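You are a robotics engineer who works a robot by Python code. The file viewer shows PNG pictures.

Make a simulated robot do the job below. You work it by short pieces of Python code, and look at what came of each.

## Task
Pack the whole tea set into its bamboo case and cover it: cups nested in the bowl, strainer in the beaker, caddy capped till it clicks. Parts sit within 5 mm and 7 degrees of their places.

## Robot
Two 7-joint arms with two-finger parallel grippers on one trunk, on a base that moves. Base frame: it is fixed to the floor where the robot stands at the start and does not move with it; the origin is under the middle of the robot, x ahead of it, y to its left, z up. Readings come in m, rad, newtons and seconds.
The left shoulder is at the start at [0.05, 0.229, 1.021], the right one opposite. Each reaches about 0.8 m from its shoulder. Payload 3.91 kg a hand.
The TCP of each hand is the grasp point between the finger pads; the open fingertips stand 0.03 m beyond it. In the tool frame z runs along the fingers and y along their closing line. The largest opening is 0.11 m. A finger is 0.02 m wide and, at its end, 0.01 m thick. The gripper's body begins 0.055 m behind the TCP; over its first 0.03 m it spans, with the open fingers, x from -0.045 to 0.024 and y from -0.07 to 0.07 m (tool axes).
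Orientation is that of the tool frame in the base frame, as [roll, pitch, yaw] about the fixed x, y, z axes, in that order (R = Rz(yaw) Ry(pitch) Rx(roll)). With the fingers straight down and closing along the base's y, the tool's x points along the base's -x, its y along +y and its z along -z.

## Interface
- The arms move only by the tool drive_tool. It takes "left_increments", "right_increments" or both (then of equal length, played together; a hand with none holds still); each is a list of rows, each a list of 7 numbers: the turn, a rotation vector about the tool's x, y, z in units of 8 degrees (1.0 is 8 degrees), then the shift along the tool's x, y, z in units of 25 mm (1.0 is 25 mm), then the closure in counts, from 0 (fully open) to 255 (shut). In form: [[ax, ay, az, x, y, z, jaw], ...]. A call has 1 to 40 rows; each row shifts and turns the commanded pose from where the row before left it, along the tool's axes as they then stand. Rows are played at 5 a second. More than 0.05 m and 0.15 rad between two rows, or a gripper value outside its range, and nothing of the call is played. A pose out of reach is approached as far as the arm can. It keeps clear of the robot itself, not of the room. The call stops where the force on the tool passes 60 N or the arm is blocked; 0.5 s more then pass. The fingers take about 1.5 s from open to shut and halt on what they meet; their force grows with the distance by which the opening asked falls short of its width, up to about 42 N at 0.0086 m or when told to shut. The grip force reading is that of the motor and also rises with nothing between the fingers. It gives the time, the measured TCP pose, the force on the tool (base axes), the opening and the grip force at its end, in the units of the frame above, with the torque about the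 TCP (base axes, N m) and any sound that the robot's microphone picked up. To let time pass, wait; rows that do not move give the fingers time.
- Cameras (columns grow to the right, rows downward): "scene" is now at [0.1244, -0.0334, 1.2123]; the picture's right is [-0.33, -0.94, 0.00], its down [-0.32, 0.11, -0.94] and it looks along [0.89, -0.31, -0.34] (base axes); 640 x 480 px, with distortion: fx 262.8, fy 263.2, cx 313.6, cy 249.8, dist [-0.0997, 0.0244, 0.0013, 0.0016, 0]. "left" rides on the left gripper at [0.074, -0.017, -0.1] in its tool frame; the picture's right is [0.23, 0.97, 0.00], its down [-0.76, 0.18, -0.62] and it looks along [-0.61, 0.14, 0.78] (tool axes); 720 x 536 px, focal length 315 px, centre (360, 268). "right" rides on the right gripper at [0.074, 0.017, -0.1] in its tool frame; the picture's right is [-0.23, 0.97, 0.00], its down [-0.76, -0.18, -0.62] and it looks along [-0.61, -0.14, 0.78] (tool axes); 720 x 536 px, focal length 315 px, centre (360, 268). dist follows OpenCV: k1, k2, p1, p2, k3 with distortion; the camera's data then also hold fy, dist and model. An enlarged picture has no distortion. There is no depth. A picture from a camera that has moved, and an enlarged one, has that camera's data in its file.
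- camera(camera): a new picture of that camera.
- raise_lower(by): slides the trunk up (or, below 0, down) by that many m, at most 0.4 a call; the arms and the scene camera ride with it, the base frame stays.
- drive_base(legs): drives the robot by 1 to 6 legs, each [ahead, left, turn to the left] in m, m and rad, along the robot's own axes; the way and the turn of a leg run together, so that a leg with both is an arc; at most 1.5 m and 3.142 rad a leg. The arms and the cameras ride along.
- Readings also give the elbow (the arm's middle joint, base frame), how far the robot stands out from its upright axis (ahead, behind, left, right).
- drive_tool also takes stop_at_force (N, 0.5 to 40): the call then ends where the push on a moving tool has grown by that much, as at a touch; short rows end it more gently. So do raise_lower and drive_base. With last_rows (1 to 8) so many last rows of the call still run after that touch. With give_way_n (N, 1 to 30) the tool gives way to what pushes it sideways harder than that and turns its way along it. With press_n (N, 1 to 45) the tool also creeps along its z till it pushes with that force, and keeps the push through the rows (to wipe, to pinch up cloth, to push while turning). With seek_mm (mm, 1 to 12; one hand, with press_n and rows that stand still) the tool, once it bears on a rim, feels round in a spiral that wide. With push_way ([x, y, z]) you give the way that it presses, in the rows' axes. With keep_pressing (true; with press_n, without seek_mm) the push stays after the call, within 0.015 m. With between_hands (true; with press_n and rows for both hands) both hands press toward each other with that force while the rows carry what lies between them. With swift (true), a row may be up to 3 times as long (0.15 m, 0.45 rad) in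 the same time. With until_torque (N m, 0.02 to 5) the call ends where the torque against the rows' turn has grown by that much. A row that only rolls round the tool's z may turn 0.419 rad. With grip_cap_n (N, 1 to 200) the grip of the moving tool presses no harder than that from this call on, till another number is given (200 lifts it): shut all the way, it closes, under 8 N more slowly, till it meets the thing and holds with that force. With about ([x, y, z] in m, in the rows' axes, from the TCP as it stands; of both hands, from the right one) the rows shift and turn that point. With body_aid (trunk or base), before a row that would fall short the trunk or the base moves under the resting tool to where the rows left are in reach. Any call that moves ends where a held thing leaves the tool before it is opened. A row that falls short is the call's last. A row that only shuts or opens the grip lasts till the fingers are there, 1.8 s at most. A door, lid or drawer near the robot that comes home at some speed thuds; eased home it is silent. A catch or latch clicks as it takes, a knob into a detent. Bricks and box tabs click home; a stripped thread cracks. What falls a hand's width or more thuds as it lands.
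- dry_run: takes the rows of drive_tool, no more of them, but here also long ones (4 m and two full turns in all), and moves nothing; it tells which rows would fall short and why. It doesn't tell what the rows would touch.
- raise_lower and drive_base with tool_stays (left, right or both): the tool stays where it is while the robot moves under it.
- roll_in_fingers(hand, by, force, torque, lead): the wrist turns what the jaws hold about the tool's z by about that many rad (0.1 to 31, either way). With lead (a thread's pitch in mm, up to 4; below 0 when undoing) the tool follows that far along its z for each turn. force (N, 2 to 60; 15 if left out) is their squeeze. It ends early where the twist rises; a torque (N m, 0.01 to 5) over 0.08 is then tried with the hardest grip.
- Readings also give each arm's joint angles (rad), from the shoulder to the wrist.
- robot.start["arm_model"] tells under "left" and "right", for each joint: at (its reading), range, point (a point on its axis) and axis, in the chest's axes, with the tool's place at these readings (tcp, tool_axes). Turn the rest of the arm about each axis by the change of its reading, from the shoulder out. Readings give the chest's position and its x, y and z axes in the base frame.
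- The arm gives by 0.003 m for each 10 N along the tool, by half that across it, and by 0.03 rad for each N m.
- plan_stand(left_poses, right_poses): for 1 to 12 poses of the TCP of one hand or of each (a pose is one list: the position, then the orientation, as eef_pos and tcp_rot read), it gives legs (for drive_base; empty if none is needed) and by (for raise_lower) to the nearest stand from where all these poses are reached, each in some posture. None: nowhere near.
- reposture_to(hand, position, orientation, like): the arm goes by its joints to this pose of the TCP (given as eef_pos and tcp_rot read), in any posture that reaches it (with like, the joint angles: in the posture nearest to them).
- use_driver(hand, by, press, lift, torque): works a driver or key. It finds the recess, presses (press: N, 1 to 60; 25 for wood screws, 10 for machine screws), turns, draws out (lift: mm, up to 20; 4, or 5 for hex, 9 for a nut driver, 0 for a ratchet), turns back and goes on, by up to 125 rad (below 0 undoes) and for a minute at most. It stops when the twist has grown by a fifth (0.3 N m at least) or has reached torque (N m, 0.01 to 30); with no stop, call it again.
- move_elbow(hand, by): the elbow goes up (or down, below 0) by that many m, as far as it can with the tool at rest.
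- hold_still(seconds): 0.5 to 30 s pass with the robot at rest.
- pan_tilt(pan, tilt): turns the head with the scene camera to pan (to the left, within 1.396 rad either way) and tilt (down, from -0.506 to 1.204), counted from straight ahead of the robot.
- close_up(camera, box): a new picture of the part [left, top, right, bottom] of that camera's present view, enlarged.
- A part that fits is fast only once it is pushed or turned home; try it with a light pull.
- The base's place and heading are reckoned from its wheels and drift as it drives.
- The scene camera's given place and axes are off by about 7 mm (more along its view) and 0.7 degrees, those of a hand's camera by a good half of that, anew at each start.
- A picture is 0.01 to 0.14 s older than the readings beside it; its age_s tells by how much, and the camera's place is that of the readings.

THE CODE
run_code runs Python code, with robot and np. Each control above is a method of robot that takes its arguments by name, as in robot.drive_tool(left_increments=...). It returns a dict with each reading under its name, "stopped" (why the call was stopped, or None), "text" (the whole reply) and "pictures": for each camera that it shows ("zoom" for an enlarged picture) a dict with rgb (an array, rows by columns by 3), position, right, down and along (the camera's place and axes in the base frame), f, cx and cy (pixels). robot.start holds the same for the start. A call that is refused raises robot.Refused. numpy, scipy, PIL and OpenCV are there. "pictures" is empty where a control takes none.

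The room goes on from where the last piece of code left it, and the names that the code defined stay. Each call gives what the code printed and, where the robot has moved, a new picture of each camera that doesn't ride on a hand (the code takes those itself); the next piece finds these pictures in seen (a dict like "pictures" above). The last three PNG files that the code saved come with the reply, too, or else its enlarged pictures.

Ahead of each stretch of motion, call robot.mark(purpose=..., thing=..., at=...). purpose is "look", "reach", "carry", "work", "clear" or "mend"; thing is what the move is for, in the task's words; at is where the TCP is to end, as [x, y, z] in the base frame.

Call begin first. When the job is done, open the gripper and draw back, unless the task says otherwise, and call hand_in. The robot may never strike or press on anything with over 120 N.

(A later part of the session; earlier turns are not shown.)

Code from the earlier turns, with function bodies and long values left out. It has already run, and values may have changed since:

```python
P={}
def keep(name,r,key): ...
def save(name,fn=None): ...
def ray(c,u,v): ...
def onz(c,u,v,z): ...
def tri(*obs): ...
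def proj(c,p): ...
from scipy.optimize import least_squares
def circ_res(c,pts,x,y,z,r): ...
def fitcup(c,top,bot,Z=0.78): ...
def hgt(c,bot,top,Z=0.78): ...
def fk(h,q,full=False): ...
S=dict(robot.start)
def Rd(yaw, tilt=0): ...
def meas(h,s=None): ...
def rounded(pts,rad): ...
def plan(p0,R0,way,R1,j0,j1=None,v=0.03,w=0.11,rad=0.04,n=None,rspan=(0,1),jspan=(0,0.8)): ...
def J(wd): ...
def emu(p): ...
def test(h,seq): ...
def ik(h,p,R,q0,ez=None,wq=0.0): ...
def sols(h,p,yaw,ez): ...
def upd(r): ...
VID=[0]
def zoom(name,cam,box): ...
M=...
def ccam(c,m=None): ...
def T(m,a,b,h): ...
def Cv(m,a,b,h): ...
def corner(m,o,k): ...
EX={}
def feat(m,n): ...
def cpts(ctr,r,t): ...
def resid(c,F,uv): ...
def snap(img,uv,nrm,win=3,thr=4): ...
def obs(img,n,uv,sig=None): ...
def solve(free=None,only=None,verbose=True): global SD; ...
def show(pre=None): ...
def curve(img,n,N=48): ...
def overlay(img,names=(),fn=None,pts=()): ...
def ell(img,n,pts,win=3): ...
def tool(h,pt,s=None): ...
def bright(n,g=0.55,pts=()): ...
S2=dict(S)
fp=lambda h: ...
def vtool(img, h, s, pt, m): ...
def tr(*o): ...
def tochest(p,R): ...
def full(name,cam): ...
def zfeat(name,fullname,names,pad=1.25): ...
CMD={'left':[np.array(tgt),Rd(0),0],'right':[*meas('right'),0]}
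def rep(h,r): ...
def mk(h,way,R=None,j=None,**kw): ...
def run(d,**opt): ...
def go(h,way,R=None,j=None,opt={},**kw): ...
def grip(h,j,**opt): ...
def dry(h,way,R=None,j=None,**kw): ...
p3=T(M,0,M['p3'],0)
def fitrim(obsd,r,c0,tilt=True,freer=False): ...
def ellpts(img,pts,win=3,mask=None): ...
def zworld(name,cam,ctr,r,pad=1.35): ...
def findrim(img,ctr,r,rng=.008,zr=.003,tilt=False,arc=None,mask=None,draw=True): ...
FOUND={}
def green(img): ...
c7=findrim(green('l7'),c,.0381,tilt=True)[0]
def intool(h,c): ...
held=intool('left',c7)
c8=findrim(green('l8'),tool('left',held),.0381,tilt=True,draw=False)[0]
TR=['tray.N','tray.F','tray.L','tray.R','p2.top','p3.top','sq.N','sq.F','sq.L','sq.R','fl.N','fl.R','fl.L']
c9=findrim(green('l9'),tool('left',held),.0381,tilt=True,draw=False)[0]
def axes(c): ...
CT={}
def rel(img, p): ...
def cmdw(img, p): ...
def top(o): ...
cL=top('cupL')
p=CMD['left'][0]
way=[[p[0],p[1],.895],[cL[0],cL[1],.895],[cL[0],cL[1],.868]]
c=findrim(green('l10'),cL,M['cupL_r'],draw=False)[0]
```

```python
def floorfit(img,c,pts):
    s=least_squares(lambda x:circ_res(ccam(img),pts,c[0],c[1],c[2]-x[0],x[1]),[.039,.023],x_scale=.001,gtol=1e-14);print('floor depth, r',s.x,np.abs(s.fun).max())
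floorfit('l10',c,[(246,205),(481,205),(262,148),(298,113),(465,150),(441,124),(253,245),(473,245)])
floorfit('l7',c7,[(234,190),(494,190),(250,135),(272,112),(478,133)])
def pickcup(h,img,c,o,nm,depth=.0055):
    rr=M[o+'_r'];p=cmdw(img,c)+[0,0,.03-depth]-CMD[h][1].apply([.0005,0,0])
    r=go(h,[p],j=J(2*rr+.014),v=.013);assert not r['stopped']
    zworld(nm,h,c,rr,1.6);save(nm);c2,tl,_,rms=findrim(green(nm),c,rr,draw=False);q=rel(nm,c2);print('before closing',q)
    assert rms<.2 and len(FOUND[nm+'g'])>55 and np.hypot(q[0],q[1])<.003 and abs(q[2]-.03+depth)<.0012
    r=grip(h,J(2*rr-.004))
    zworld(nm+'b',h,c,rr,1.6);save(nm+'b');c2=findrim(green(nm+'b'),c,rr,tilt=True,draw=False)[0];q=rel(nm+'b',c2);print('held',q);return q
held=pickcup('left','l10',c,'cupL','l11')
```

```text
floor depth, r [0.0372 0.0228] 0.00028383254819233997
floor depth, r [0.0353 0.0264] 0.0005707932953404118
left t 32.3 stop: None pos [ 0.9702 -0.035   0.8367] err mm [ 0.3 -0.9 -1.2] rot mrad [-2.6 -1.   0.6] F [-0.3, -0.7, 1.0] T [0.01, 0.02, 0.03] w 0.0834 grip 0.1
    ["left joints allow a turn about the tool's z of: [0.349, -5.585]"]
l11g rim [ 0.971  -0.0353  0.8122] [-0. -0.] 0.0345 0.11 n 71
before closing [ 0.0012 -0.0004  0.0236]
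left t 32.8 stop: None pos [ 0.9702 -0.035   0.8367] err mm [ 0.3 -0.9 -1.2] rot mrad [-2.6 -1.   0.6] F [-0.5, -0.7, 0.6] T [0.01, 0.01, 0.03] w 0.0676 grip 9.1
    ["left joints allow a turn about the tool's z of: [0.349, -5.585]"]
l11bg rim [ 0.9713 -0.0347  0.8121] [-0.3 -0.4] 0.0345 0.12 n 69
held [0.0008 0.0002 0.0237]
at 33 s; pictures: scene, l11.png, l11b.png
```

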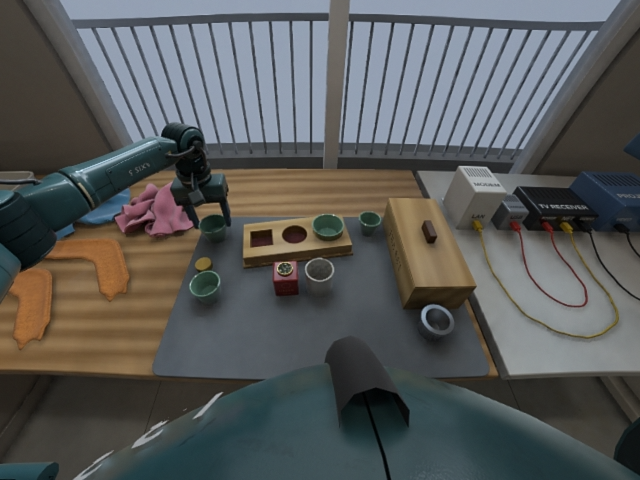

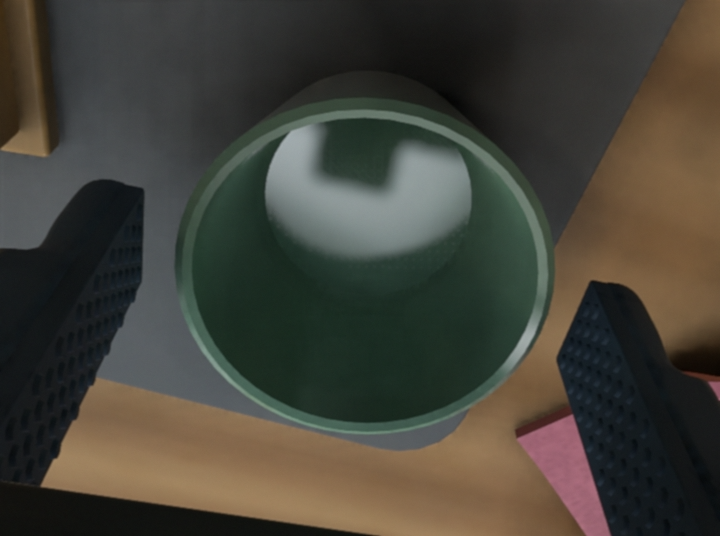

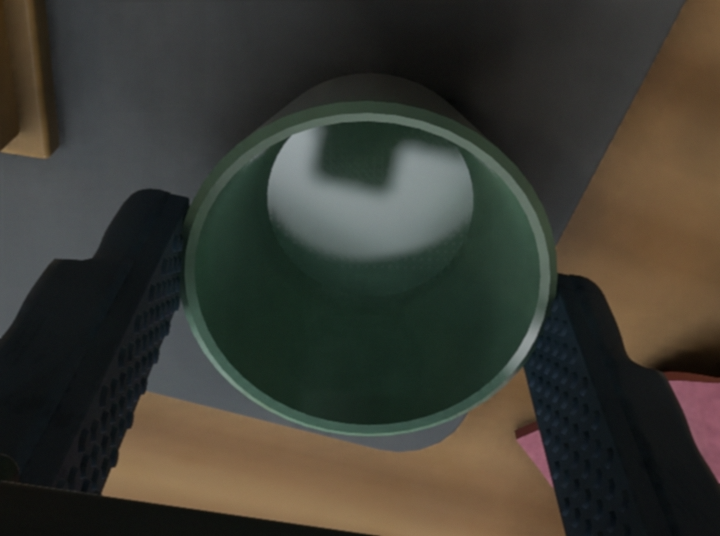

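```python
bw=np.array([.9283,-.3157,.8197])
robot.mark(purpose='carry',thing='large cup',at=[.928,-.3155,.851])
p=CMD['left'][0];e=bw[:2]+[-.0003,.0003];way=[[p[0],p[1],.918],[*e,.918],[*e,.893]]
assert 'every row' in dry('left',way)
r=go('left',way,rad=.04)
def unrel(img,q):
    c=ccam(img);o,Rt=CT[P[img]['cam']];return c['position']+axes(c)@(o+Rt@np.array(q))
def heldcheck(nm,h,held,rr,pad=1.6):
    zworld(nm,h,tool(h,held),rr,pad);c=findrim(green(nm),unrel(nm,held),rr,rng=.002,zr=.001,tilt=True,draw=False)[0];print('held',rel(nm,c));return c
c=heldcheck('l12','left',held,M['cupL_r'])
EX['bowlin']=lambda m:('c',bw,.0381)
overlay('l12',TR+['bowlin']);overlay('l12F',TR+['bowlin']);zoom('s12','scene',[275,175,382,255]);overlay('s12',['bowlin'])
```

```text
dry: every row is in reach
left t 36.3 stop: None pos [ 0.9281 -0.3148  0.8953] err mm [0.1 0.6 2.3] rot mrad [-2.6 -1.   0.6] F [-0.5, 0.1, 0.1] T [-0.03, 0.02, -0.02] w 0.0676 grip 8.6
    ["left joints allow a turn about the tool's z of: [0.698, -5.236]"]
l12g rim [ 0.9301 -0.3148  0.8689] [ 0.1 -0.2] 0.0345 0.11 n 64
held [0.0007 0.0002 0.0239]
at 36 s; pictures: scene, l12_o.png, l12F_o.png, s12_o.png
```

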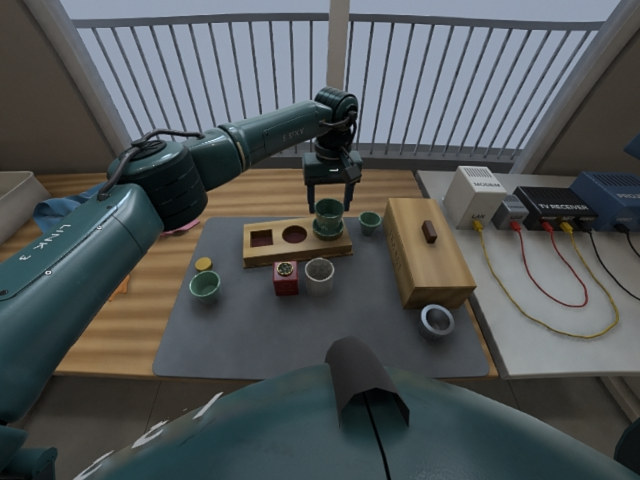

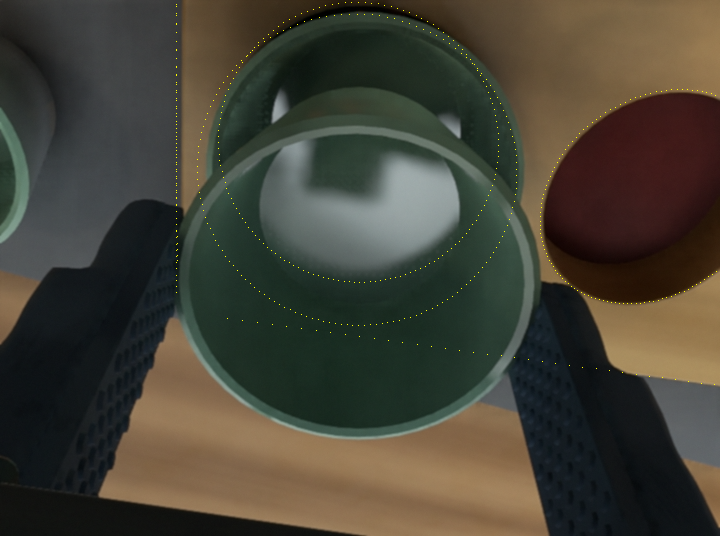

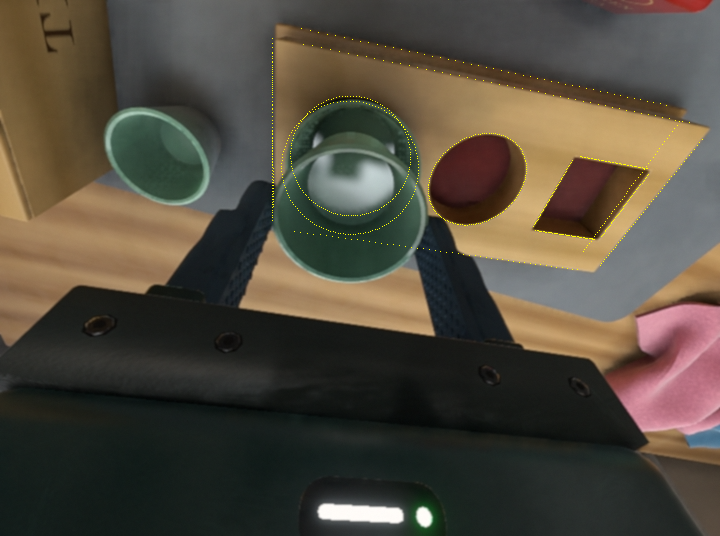

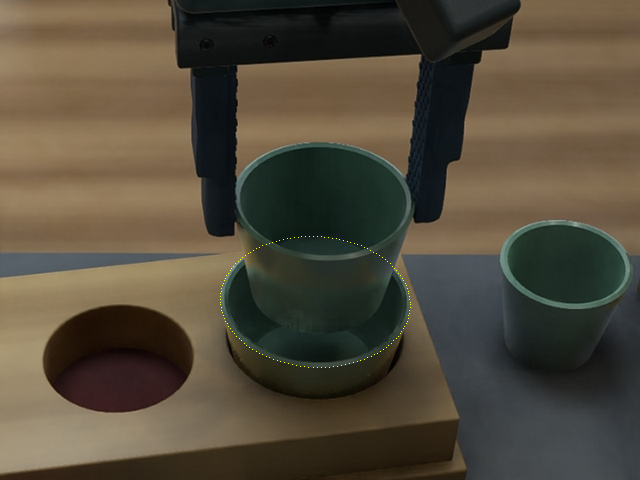

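```python
def fitxy(img,pts,z,r,c0):
    s=least_squares(lambda x:np.array(circ_res(ccam(img),pts,x[0],x[1],z,r))*1000,c0[:2],x_scale=.001,loss='soft_l1',f_scale=.2);print('fitxy',s.x,np.abs(s.fun).max().round(2));return np.r_[s.x,z]
b=fitxy('l12',[(207,165),(214,125),(240,72),(290,29),(365,10),(440,30),(490,75),(517,130),(523,180)],.8197,.0381,bw)
d=cmdw('l12',b)-cmdw('l12',c);print(d)
assert np.hypot(*d[:2])<.004
p=CMD['left'][0]+[d[0],d[1],d[2]+.0072]
r=go('left',[p],v=.007,opt=dict(stop_at_force=3))
c=heldcheck('l13','left',held,M['cupL_r']);save('l13');zoom('s13','scene',[275,175,382,255]);save('s13')
```

```text
fitxy [ 0.9276 -0.3139] 0.62
[-0.0025  0.0008 -0.0492]
left t 38.8 stop: stopped in row 8 (left hand): the force on the tool changed by as much as was asked; the commanded pose now lies on the row's line, as far along as the tool got pos [ 0.9247 -0.3157  0.8548] err mm [-0.8 -1.1  3.8] rot mrad [-2.6 -1.   0.6] F [-0.5, -0.2, 1.3] T [0.03, 0.0, 0.0] w 0.0676 grip 8.8
    ["left joints allow a turn about the tool's z of: [0.698, -5.236]", "stopped in row 8 (left hand): the force on the tool changed by as much as was asked; the commanded pose now lies on the row's line, as far along as the tool got"]
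l13g rim [ 0.9264 -0.3158  0.8303] [-0.  -0.5] 0.0345 0.12 n 64
held [0.0008 0.0002 0.0239]
at 39 s; pictures: scene, l13.png, s13.png
```

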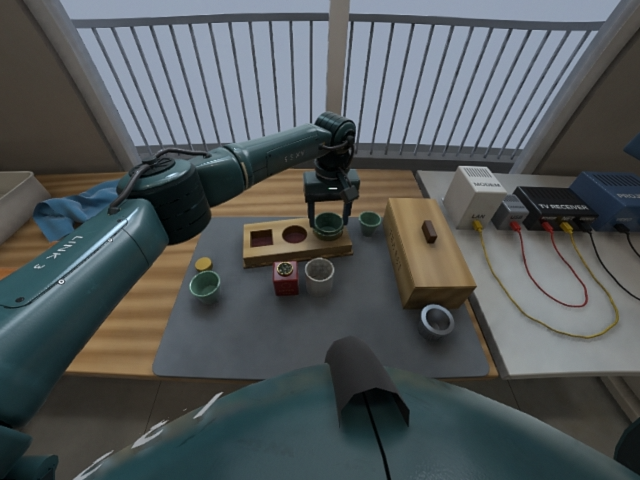

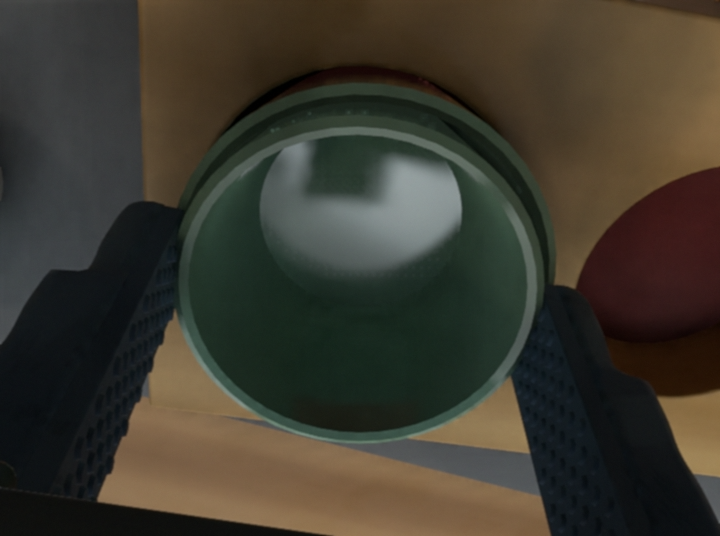

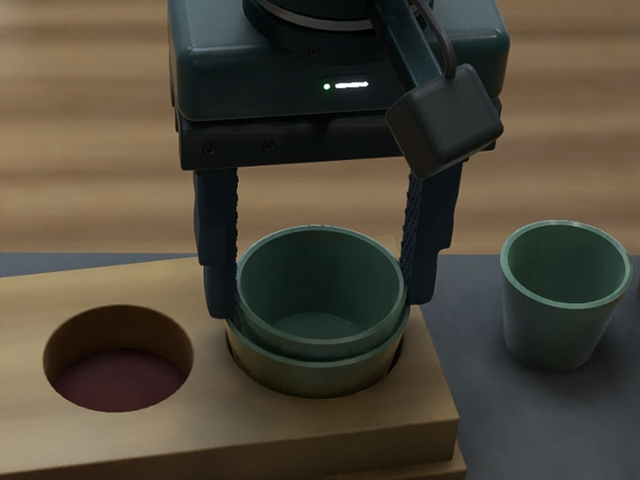

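```python
robot.mark(purpose='clear',thing='large cup',at=[.926,-.315,.9])
r=grip('left',J(.081))
cM=top('cupM');robot.mark(purpose='reach',thing='middle cup',at=[float(cM[0]),float(cM[1]),.836])
p=CMD['left'][0];way=[[p[0],p[1],.905],[cM[0],cM[1],.9],[cM[0],cM[1],.868]]
assert 'every row' in dry('left',way)
r=go('left',way,rad=.035)
zworld('l14','left',cM,M['cupM_r']);c=findrim(green('l14'),cM,M['cupM_r'],draw=False)[0];print(rel('l14',c));save('l14')
zworld('s14','scene',[p3[0],p3[1],.825],.0381);cLin=findrim('s14',[p3[0],p3[1],.830],.0345,zr=0,rng=.004)[0]
```

```text
left t 39.4 stop: None pos [ 0.9247 -0.3157  0.8547] err mm [ 0.   0.  -0.1] rot mrad [-2.6 -1.   0.6] F [0.6, 0.0, 0.8] T [0.0, -0.02, 0.0] w 0.0812 grip 0.0
    ["left joints allow a turn about the tool's z of: [0.698, -5.236]"]
dry: every row is in reach
left t 43.0 stop: None pos [ 0.7939 -0.0444  0.8689] err mm [1.2 0.6 0.9] rot mrad [-2.6 -1.   0.6] F [0.2, 1.3, 0.5] T [-0.03, 0.0, 0.03] w 0.0812 grip 0.0
    ["left joints allow a turn about the tool's z of: [0.873, -5.061]"]
l14g rim [ 0.7937 -0.0448  0.813 ] [-0. -0.] 0.0312 0.04 n 65
[ 0.0023 -0.0002  0.0553]
s14 rim [ 0.9244 -0.3159  0.8304] [ 0. -0.] 0.0345 0.3 n 71
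at 43 s; pictures: scene, l14.png, s14_f.png
```

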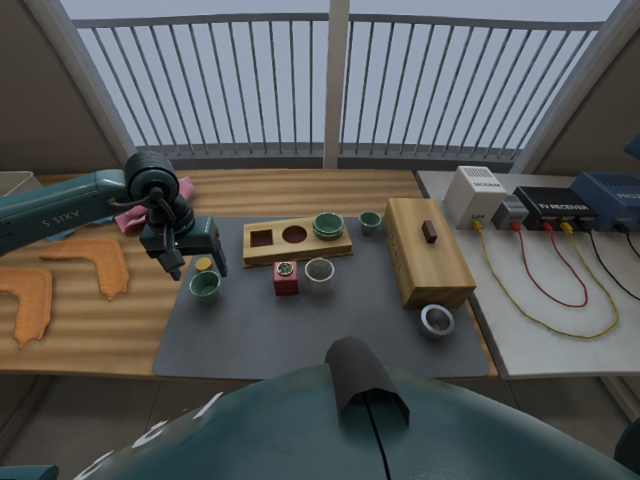

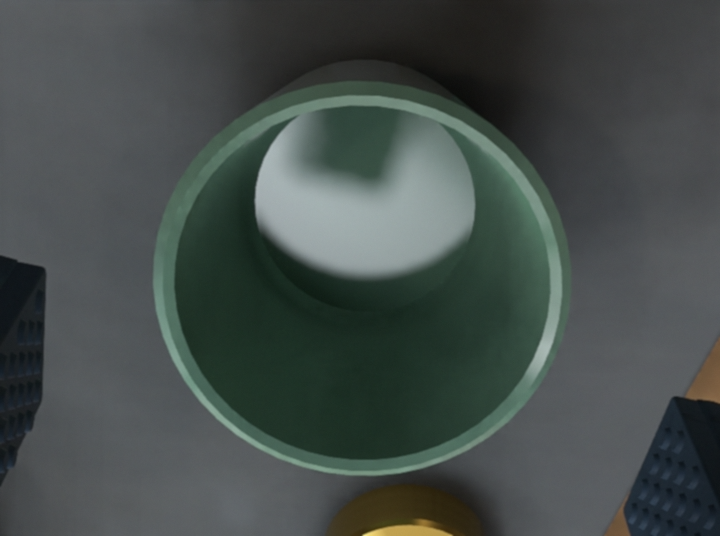

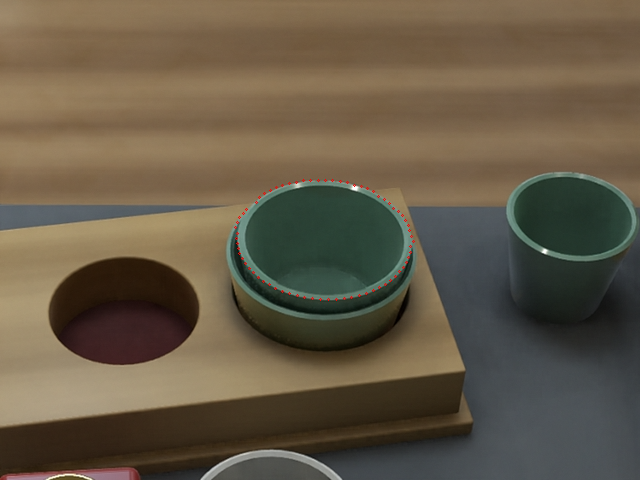

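```python
floorfit('l14',c,[(254,203),(475,205),(268,150),(300,115),(462,152),(435,121),(365,310),(290,282),(440,282)])
held=pickcup('left','l14',c,'cupM','l15',.006)
assert S['left_grasp_force']>6
robot.mark(purpose='carry',thing='middle cup',at=[.926,-.3155,.862])
p=CMD['left'][0];e=[.9258,-.3153];way=[[p[0],p[1],.928],[*e,.928],[*e,.904]]
assert 'every row' in dry('left',way)
r=go('left',way,rad=.04)
c=heldcheck('l16','left',held,M['cupM_r']);save('l16');zoom('s16','scene',[275,170,382,250]);save('s16')
```

```text
floor depth, r [0.0385 0.0194] 0.00022992260280091728
left t 44.0 stop: None pos [ 0.7916 -0.045   0.8359] err mm [ 0.7  0.2 -0.8] rot mrad [-2.6 -1.   0.6] F [0.2, -0.6, 0.2] T [-0.02, -0.04, 0.04] w 0.0783 grip 0.1
    ["left joints allow a turn about the tool's z of: [0.873, -5.061]"]
l15g rim [ 0.7946 -0.0436  0.8118] [-0. -0.] 0.0312 0.06 n 72
before closing [-0.0006  0.001   0.0233]
left t 44.8 stop: None pos [ 0.7925 -0.0442  0.8364] err mm [ 1.6  1.  -0.3] rot mrad [-2.6 -1.   0.6] F [0.9, 0.0, 0.4] T [-0.03, 0.0, 0.0] w 0.0608 grip 10.5
    ["left joints allow a turn about the tool's z of: [0.873, -5.061]"]
l15bg rim [ 0.7946 -0.045   0.8129] [ 0.2 -0.2] 0.0312 0.09 n 71
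held [-0.0005  0.0003  0.0236]
dry: every row is in reach
left t 48.6 stop: None pos [ 0.9268 -0.3147  0.9035] err mm [ 1.   0.6 -0.5] rot mrad [ 1.6 -0.  -0.4] F [0.1, 0.3, -1.4] T [0.0, 0.01, 0.0] w 0.0608 grip 10.6
    ["left joints allow a turn about the tool's z of: [0.698, -5.236]"]
l16g rim [ 0.9295 -0.3158  0.8799] [ 0.7 -0.2] 0.0312 0.1 n 70
held [-0.0006  0.0002  0.0238]
at 49 s; pictures: scene, l15b.png, l16.png, s16.png
```

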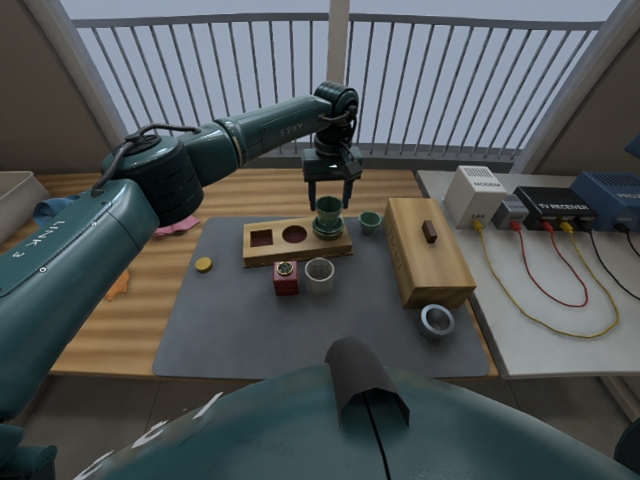

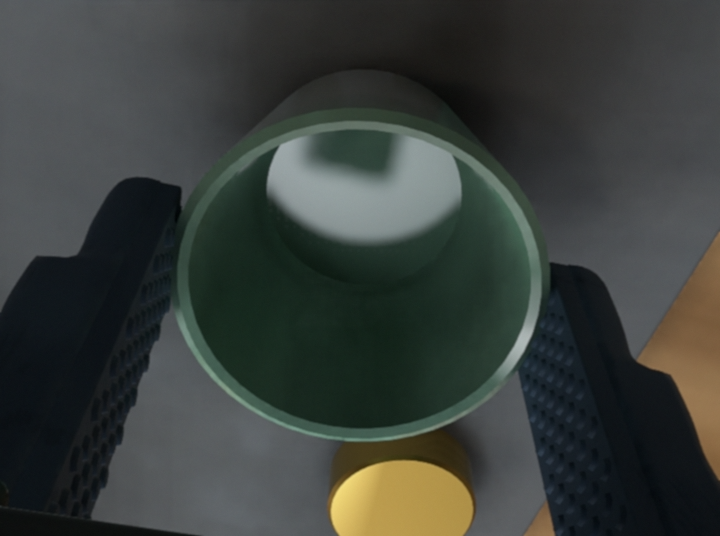

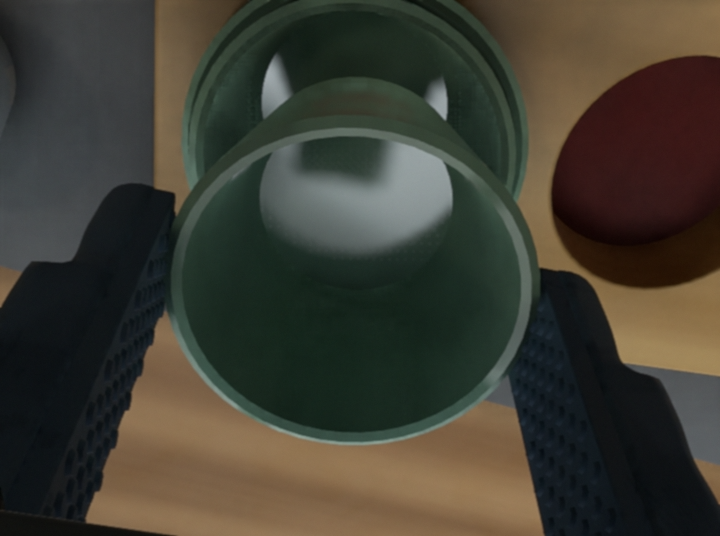

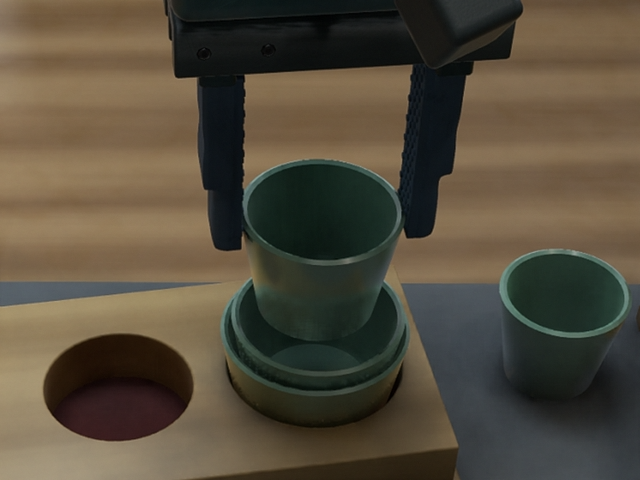

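```python
zworld('l16b','left',[.927,-.316,.8303],.0345,1.5)
b0=findrim('l16b',[.927,-.316,.8303],.0345,rng=.003,zr=0,arc=(85,275))
b=fitxy('l16b',FOUND['l16b'],.8303,.0345,[.927,-.316]);d=cmdw('l16',b)-cmdw('l16',c);print(d)
findrim('s16',c,M['cupM_r'],zr=0,rng=.005);print(fitxy('s16',FOUND['s16'],.88,M['cupM_r'],c)-fitxy('s14',FOUND['s14'],.8303,.0345,c))
```

```text
l16b rim [ 0.9243 -0.3167  0.8323] [-0. -0.] 0.0345 0.03 n 58
fitxy [ 0.9245 -0.3165] 0.47
[-0.0049 -0.0009 -0.0496]
s16 rim [ 0.9329 -0.3166  0.8757] [ 0. -0.] 0.0312 0.36 n 57
fitxy [ 0.9277 -0.3157] 1.31
fitxy [ 0.9245 -0.3159] 1.04
[0.0032 0.0003 0.0497]
at 49 s; pictures: l16b_f.png, s16_f.png
```

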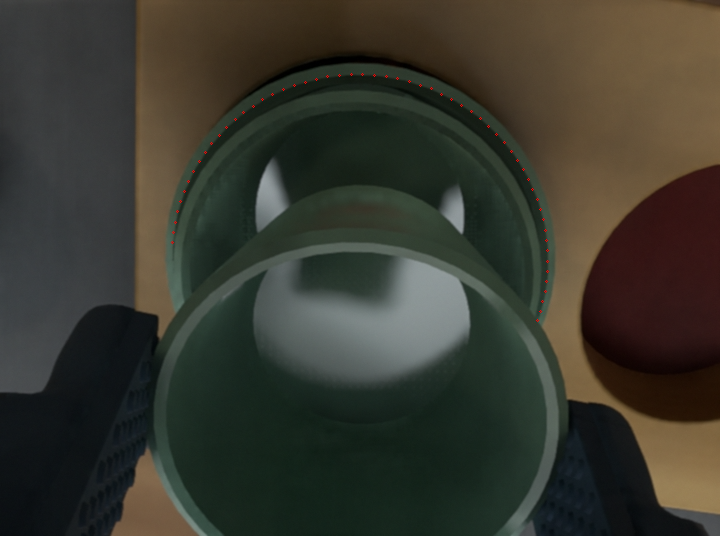

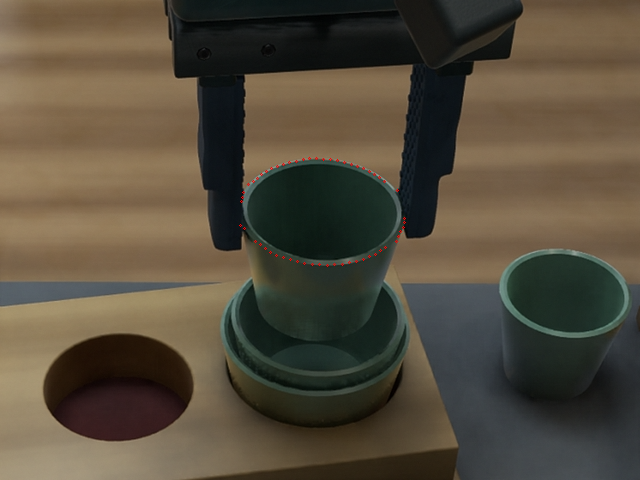

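```python
b=fitxy('l16b',[(181,255),(360,89),(541,265),(235,138),(490,140)],.8303,.0345,[.927,-.316]);d=cmdw('l16',b)-cmdw('l16',c);print(d)
assert np.hypot(*d[:2])<.004
p=CMD['left'][0]+[d[0],d[1],d[2]+.008]
r=go('left',[p+[0,0,.015],p],v=.007,rad=.01,opt=dict(stop_at_force=3))
c=heldcheck('l17','left',held,M['cupM_r'],1.8);save('l17');zoom('s17','scene',[275,175,382,255]);save('s17')
```

```text
fitxy [ 0.9267 -0.3157] 1.13
[-0.0028 -0.     -0.0496]
left t 51.3 stop: stopped in row 8 (left hand): the force on the tool changed by as much as was asked; the commanded pose now lies on the row's line, as far along as the tool got pos [ 0.9231 -0.3147  0.8624] err mm [0.1 0.6 0. ] rot mrad [-0.6  0.  -0.4] F [-0.2, -0.2, -0.9] T [-0.01, 0.01, 0.0] w 0.0608 grip 10.4
    ["left joints allow a turn about the tool's z of: [0.698, -5.236]", "stopped in row 8 (left hand): the force on the tool changed by as much as was asked; the commanded pose now lies on the row's line, as far along as the tool got"]
l17g rim [ 0.9264 -0.3139  0.8392] [ 0.2 -0.3] 0.0312 0.15 n 68
held [-0.0005  0.0002  0.0237]
at 51 s; pictures: scene, l17.png, s17.png
```

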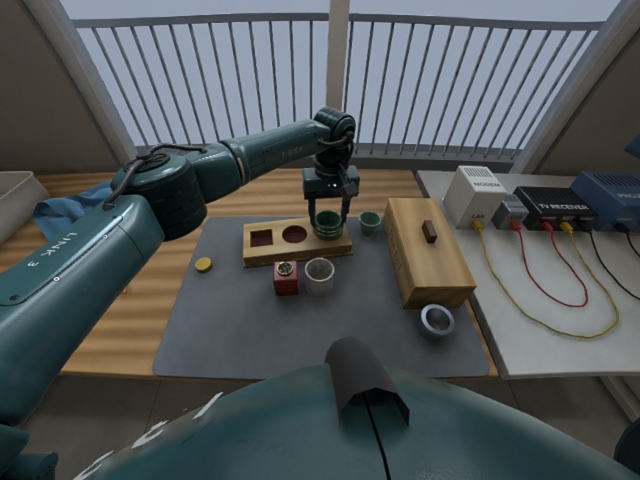

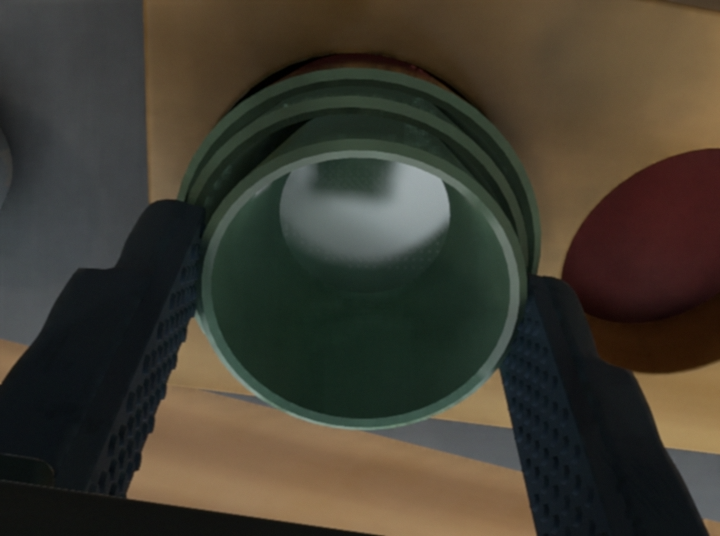

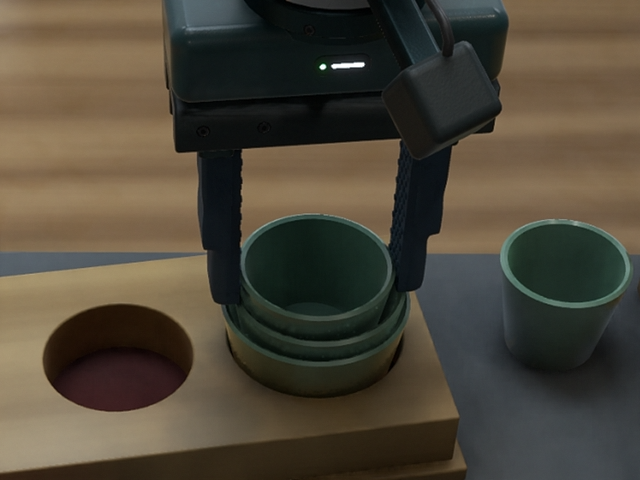

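```python
robot.mark(purpose='clear',thing='middle cup',at=[.924,-.315,.91])
r=grip('left',J(.074))
cp=top('cap');robot.mark(purpose='reach',thing='caddy cap',at=[float(cp[0]),float(cp[1]),.85])
p=CMD['left'][0];way=[[p[0],p[1],.912],[cp[0]-.001,cp[1],.9],[cp[0]-.001,cp[1],.85]]
assert 'every row' in dry('left',way)
r=go('left',way,j=J(.056),rad=.035,jspan=(.3,.9))
zworld('s18','scene',[p3[0],p3[1],.83],.04);save('s18')
cS=top('cupS');tgt=[cS[0],cS[1],.905];YS=-96.6
for nm,pp,yaw in [('cupS',tgt,YS),('low',[cS[0],cS[1],.836],YS),('p3',[.926,-.315,.87],YS),('beaker',[.791,-.278,.84],YS),('p2',[.923,-.235,.85],YS),('str',[.666,-.48,.84],-6.6),('p2',[.923,-.235,.87],-6.6),('cov',[.923,-.238,1.0],-87)]:
    q,e,el=ik('right',*tochest(pp,Rd(yaw)),np.array([1.46,.29,-1.33,.97,-1.78,1.68,-1.]),-0.04);print(nm,q.round(2),round(e,4),el)
```

```text
left t 51.8 stop: None pos [ 0.9232 -0.3147  0.8623] err mm [ 0.1  0.  -0.1] rot mrad [-0.6  0.  -0.4] F [0.2, -0.1, -0.1] T [-0.02, 0.0, 0.04] w 0.0736 grip 0.0
    ["left joints allow a turn about the tool's z of: [0.698, -5.236]"]
dry: every row is in reach
left t 55.5 stop: None pos [ 0.8683 -0.0175  0.8533] err mm [-2.2  1.4  3.3] rot mrad [ 1.6 -0.  -0.4] F [0.7, -0.7, 0.0] T [-0.01, 0.0, -0.02] w 0.0571 grip 0.1
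    ["left joints allow a turn about the tool's z of: [0.698, -5.236]"]
cupS [ 1.42  0.28 -1.3   0.96 -1.82  1.67 -0.92] 0.0 [ 0.3507 -0.2963 -0.04  ]
low [ 1.44  0.27 -1.62  0.91 -1.62  1.43 -0.92] 0.0 [ 0.3513 -0.2933 -0.04  ]
p3 [ 1.44  0.1  -1.49  0.96 -1.72  1.55 -0.71] 0.0 [ 0.3579 -0.239  -0.04  ]
beaker [ 1.45  0.26 -1.67  1.62 -1.7   1.45 -0.2 ] 0.0 [ 0.3519 -0.2905 -0.04  ]
p2 [ 1.44 -0.15 -1.58  0.71 -1.66  1.48 -0.69] 0.0 [ 0.3507 -0.1621 -0.04  ]
str [ 1.33  1.07 -1.62  2.28 -1.82  1.45 -1.9 ] 0.0 [ 0.2115 -0.4914 -0.04  ]
p2 [ 1.43 -0.15 -1.47  0.74 -1.75  1.55 -2.26] 0.0 [ 0.3512 -0.1643 -0.04  ]
cov [ 1.41 -0.31 -0.63  0.71 -2.51  2.01 -1.01] 0.0002 [ 0.3405 -0.1235 -0.0321]
at 55 s; pictures: scene, s18.png
```

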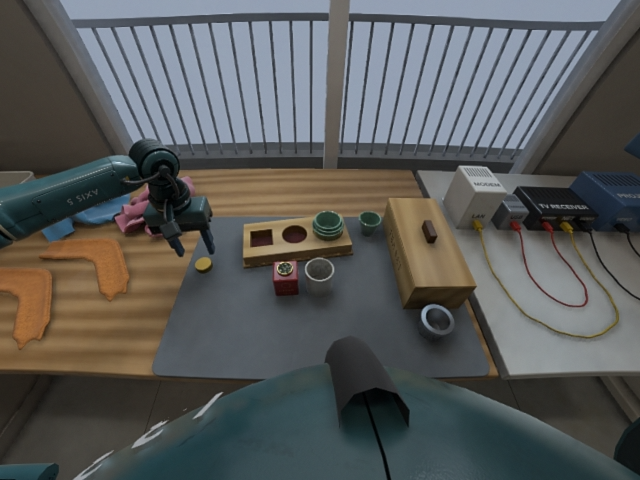

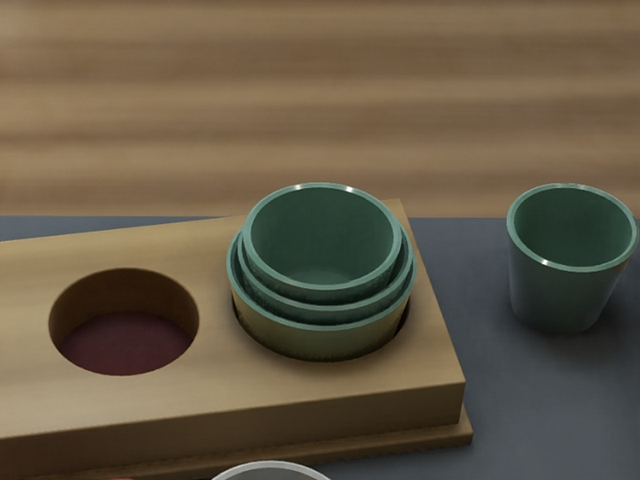

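```python
tgt=[float(cS[0]),float(cS[1]),.915]
q,e,el=ik('right',*tochest(tgt,Rd(YS)),np.array([1.46,.29,-1.33,.97,-1.78,1.68,-1.]),-0.01);print(q,e)
q0=np.array(S['right_joint angles']);A=np.array(S['chest axes'])
for t in np.linspace(0,1,11):
    p,Rm,pts=fk('right',q0+(q-q0)*t,True);W=lambda v:A.T@v+S['chest position']
    print(round(t,1),W(p),W(p+Rm@[0,.06,.03]),W(p+Rm@[0,-.06,.03]),W(pts[3]))
```

```text
[ 1.5336  0.2963 -1.5094  0.959  -1.6289  1.5918 -0.9014] 2.631228568361621e-14
0.0 [ 0.6184 -0.5576  1.1929] [ 0.625  -0.4979  1.1629] [ 0.6119 -0.6172  1.1629] [ 0.3788 -0.714   1.2912]
0.1 [ 0.6341 -0.6209  1.1829] [ 0.6629 -0.5627  1.1659] [ 0.6116 -0.6683  1.1412] [ 0.3572 -0.7425  1.2396]
0.2 [ 0.6518 -0.6732  1.1503] [ 0.6966 -0.6236  1.1445] [ 0.6181 -0.703   1.1005] [ 0.3536 -0.762   1.1826]
0.3 [ 0.6782 -0.7038  1.1001] [ 0.733  -0.6651  1.1   ] [ 0.6368 -0.7151  1.0485] [ 0.3687 -0.7715  1.1265]
0.4 [ 0.7156 -0.7062  1.0423] [ 0.7759 -0.6768  1.0414] [ 0.6683 -0.7024  0.995 ] [ 0.4011 -0.7705  1.0775]
0.5 [ 0.761  -0.6801  0.9877] [ 0.8234 -0.6563  0.9808] [ 0.7083 -0.6669  0.9483] [ 0.4471 -0.7589  1.041 ]
0.6 [ 0.8078 -0.6313  0.9438] [ 0.8695 -0.6102  0.9283] [ 0.7506 -0.6145  0.9131] [ 0.5013 -0.7368  1.0207]
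0.7 [ 0.8498 -0.5705  0.9141] [ 0.9093 -0.5519  0.8893] [ 0.7894 -0.5543  0.8901] [ 0.5576 -0.7051  1.0181]
0.8 [ 0.8849 -0.5098  0.8986] [ 0.9422 -0.4963  0.8664] [ 0.8227 -0.496   0.8776] [ 0.6096 -0.6649  1.0325]
0.9 [ 0.9154 -0.4594  0.8977] [ 0.9725 -0.4548  0.8628] [ 0.8533 -0.4487  0.8748] [ 0.652  -0.6176  1.0613]
1.0 [ 0.9461 -0.4241  0.915 ] [ 1.0057 -0.431   0.885 ] [ 0.8865 -0.4172  0.885 ] [ 0.6805 -0.565   1.0999]
at 55 s; pictures: none, as the robot has not moved
```

```python
tgt=[.925,-.432,.985]
q,e,el=ik('right',*tochest(tgt,Rd(YS)),q,0.0);print(q,e)
zs=[min(W(p+Rm@[0,s,.03])[2] for s in(.06,-.06)) for p,Rm in [fk('right',q0+(q-q0)*t) for t in np.linspace(0,1,21)]];print(min(zs));assert min(zs)>.92 and e<1e-3
robot.mark(purpose='reach',thing='small cup',at=[float(cS[0]),float(cS[1]),.837])
r=upd(robot.reposture_to(hand='right',position=tgt,orientation=[float(x) for x in Rd(YS).as_euler('xyz')],like=[float(x) for x in q]));VID[0]+=1
CMD['right']=[np.array(tgt),Rd(YS),0];rep('right',r);print(S['right_joint angles'])
assert not r['stopped']
full('r19','right');overlay('r19',TR+['cupS.top','cov.L','cov.R','cov.F','cov.N'])
zworld('r19a','right',cS,M['cupS_r']);c,_,_,rms=findrim(green('r19a'),cS,M['cupS_r'],draw=False);assert rms<.25 and np.linalg.norm((c-cS)[:2])<.005
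r=go('right',[[cS[0],cS[1],.92],[cS[0],cS[1],.868]],j=J(.074),v=.025)
zworld('r20','right',cS,M['cupS_r']);c=findrim(green('r20'),cS,M['cupS_r'],draw=False)[0];print(rel('r20',c));save('r20');save('r20F')
```

```text
[ 1.5525  0.3578 -1.2976  1.0925 -1.7113  1.799  -0.8461] 1.7152945730458669e-13
0.929168432299206
right t 59.4 stop: None pos [ 0.9247 -0.4323  0.9858] err mm [-0.3 -0.3  0.8] rot mrad [-4.5 -4.1 -3.6] F [-0.7, 0.1, -0.3] T [0.02, -0.02, 0.01] w 0.11 grip 0.1
[1.552, 0.353, -1.292, 1.089, -1.721, 1.803, -0.843]
r19ag rim [ 0.9429 -0.426   0.8138] [-0.  0.] 0.0274 0.03 n 72
right t 61.0 stop: None pos [ 0.9456 -0.4246  0.8683] err mm [-0.5 -0.5  0.3] rot mrad [-1.9  0.8  4.4] F [-1.0, 0.6, 0.3] T [0.03, 0.02, -0.02] w 0.0744 grip 0.0
    ["right joints allow a turn about the tool's z of: [4.014, -2.094]"]
r20g rim [ 0.9424 -0.424   0.8125] [0. 0.] 0.0274 0.04 n 70
[ 0.0006 -0.0021  0.0551]
at 61 s; pictures: scene, r19_o.png, r20.png, r20F.png
```

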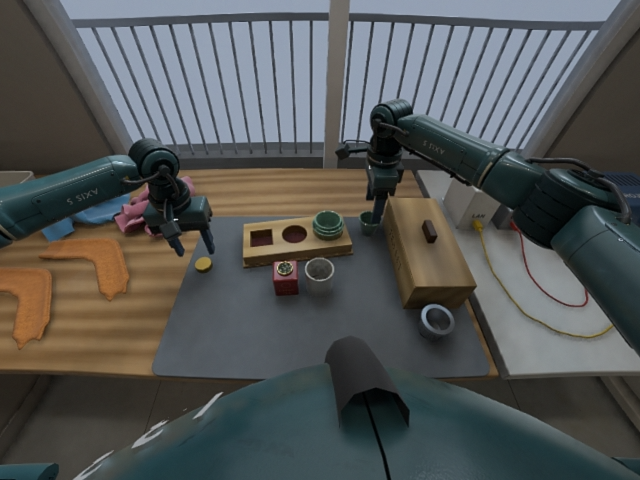

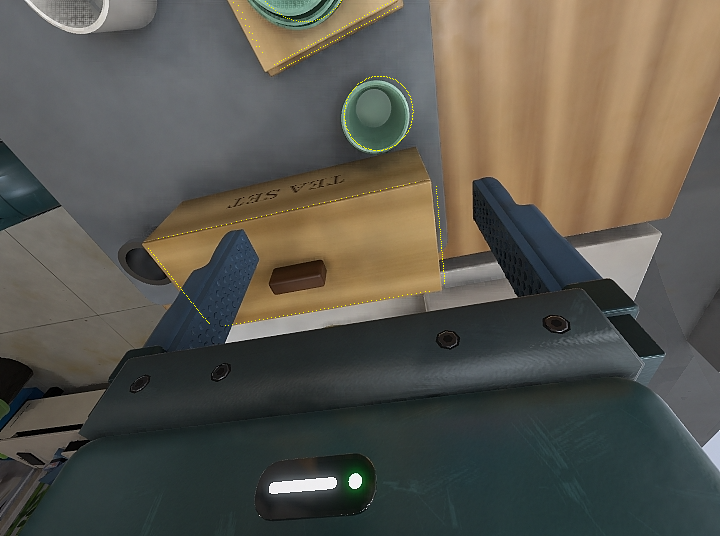

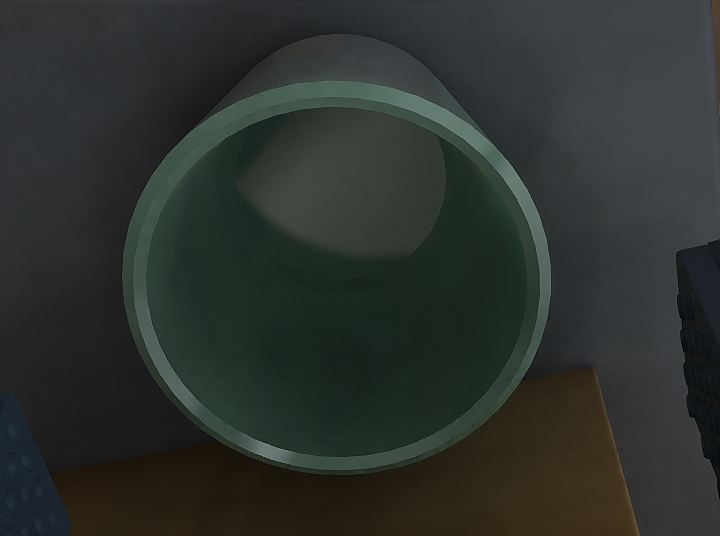

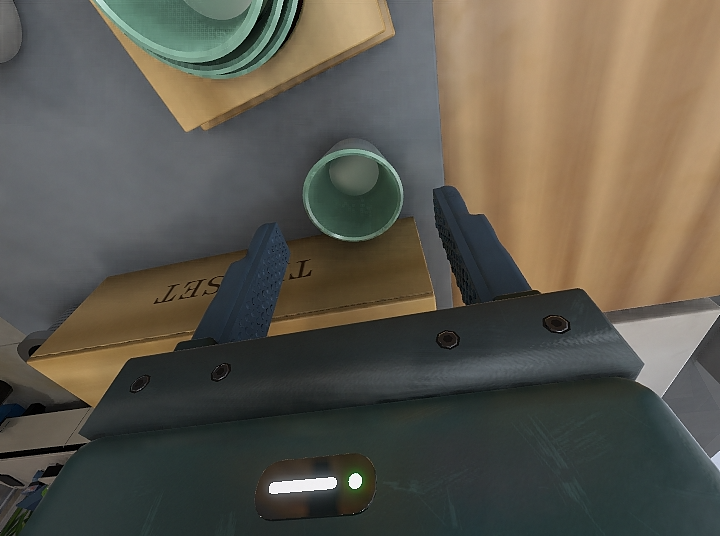

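```python
held=pickcup('right','r20',c,'cupS','r21',.005)
assert S['right_grasp_force']>6
robot.mark(purpose='carry',thing='small cup',at=[.925,-.3155,.87])
p=CMD['right'][0];e=[.9243,-.3158];way=[[p[0],p[1],.936],[*e,.936],[*e,.915]]
assert 'every row' in dry('right',way)
r=go('right',way,rad=.03)
c=heldcheck('r22','right',held,M['cupS_r']);zworld('r22b','right',[.925,-.316,.839],.0312,1.9);save('r22b');zoom('s22','scene',[275,165,382,245]);save('s22')
```

```text
right t 62.0 stop: None pos [ 0.943  -0.4222  0.8357] err mm [-1.   1.5 -2.2] rot mrad [-1.9  0.8  4.4] F [0.3, 0.0, -0.1] T [0.05, -0.01, 0.0] w 0.0695 grip 0.0
    ["right joints allow a turn about the tool's z of: [4.014, -2.094]"]
r21g rim [ 0.9416 -0.4262  0.8138] [ 0. -0.] 0.0274 0.12 n 68
before closing [-0.0017 -0.0001  0.0224]
Traceback (most recent call last):
  File "code44", line 1, in <module>
    held=pickcup('right','r20',c,'cupS','r21',.005)
  File "code34", line 9, in pickcup
    assert rms<.2 and len(FOUND[nm+'g'])>55 and np.hypot(q[0],q[1])<.003 and abs(q[2]-.03+depth)<.0012
           ^^^^^^^^^^^^^^^^^^^^^^^^^^^^^^^^^^^^^^^^^^^^^^^^^^^^^^^^^^^^^^^^^^^^^^^^^^^^^^^^^^^^^^^^^^^
AssertionError
at 62 s; pictures: scene, r21.png
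```

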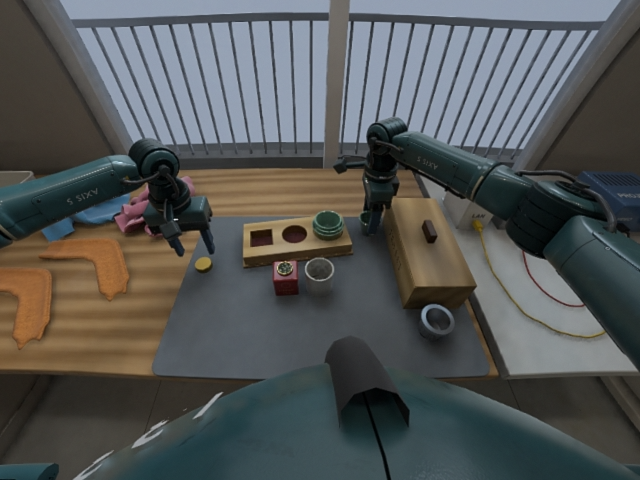

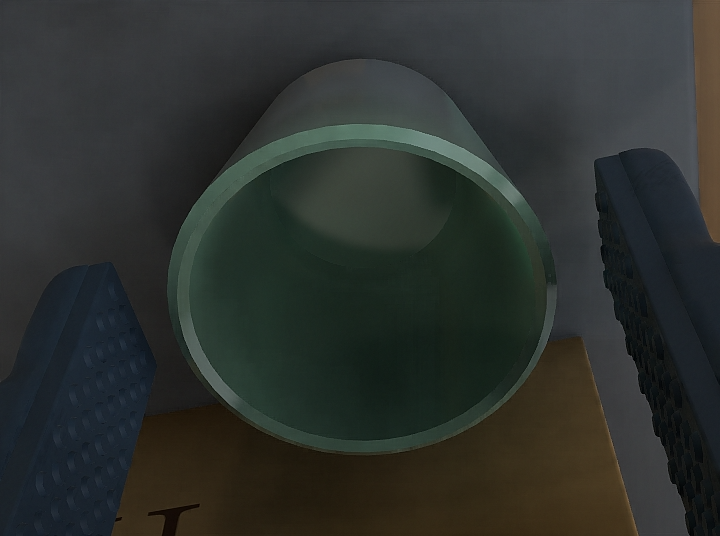

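```python
rr=M['cupS_r'];p=CMD['right'][0]+CMD['right'][1].apply([-.001,0,-.0014])
rows,end=mk('right',[p],j=J(2*rr+.005),n=2);end[2]=J(2*rr-.0045);rows.append([0,0,0,0,0,0,end[2]])
r=run({'right':(rows,end)})
zworld('r21b','right',c,rr,1.6);c2=findrim(green('r21b'),c,rr,tilt=True,draw=False)[0];held=rel('r21b',c2);print(held)
assert S['right_grasp_force']>6 and held[2]<.0262
robot.mark(purpose='carry',thing='small cup',at=[.925,-.3155,.87])
p=CMD['right'][0];e=[.9243,-.3158];way=[[p[0],p[1],.936],[*e,.936],[*e,.915]]
assert 'every row' in dry('right',way)
r=go('right',way,rad=.03)
c=heldcheck('r22','right',held,M['cupS_r']);zworld('r22b','right',[.925,-.316,.839],.0312,1.9);save('r22b');zoom('s22','scene',[275,165,382,245]);save('s22')
```

```text
right t 63.2 stop: None pos [ 0.9446 -0.4247  0.8379] err mm [ 0.7  0.  -1.4] rot mrad [-1.9  0.8  4.4] F [0.0, 0.0, 1.0] T [0.0, -0.02, 0.01] w 0.054 grip 14.9
    ["right joints allow a turn about the tool's z of: [4.014, -2.094]"]
r21bg rim [ 0.9428 -0.4249  0.813 ] [0.1 0.6] 0.0274 0.14 n 68
[ 0.0001 -0.0002  0.0245]
dry: every row is in reach
right t 65.4 stop: None pos [ 0.9246 -0.3136  0.9168] err mm [0.3 2.2 1.8] rot mrad [1.2 1.5 4.4] F [-0.4, 0.2, -1.2] T [0.0, -0.01, 0.01] w 0.054 grip 14.7
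    ["right joints allow a turn about the tool's z of: [3.665, -2.269]"]
r22g rim [ 0.9234 -0.315   0.8911] [0.2 0.6] 0.0274 0.08 n 65
held [-0.     -0.0003  0.0247]
at 65 s; pictures: scene, r22b.png, s22.png
```

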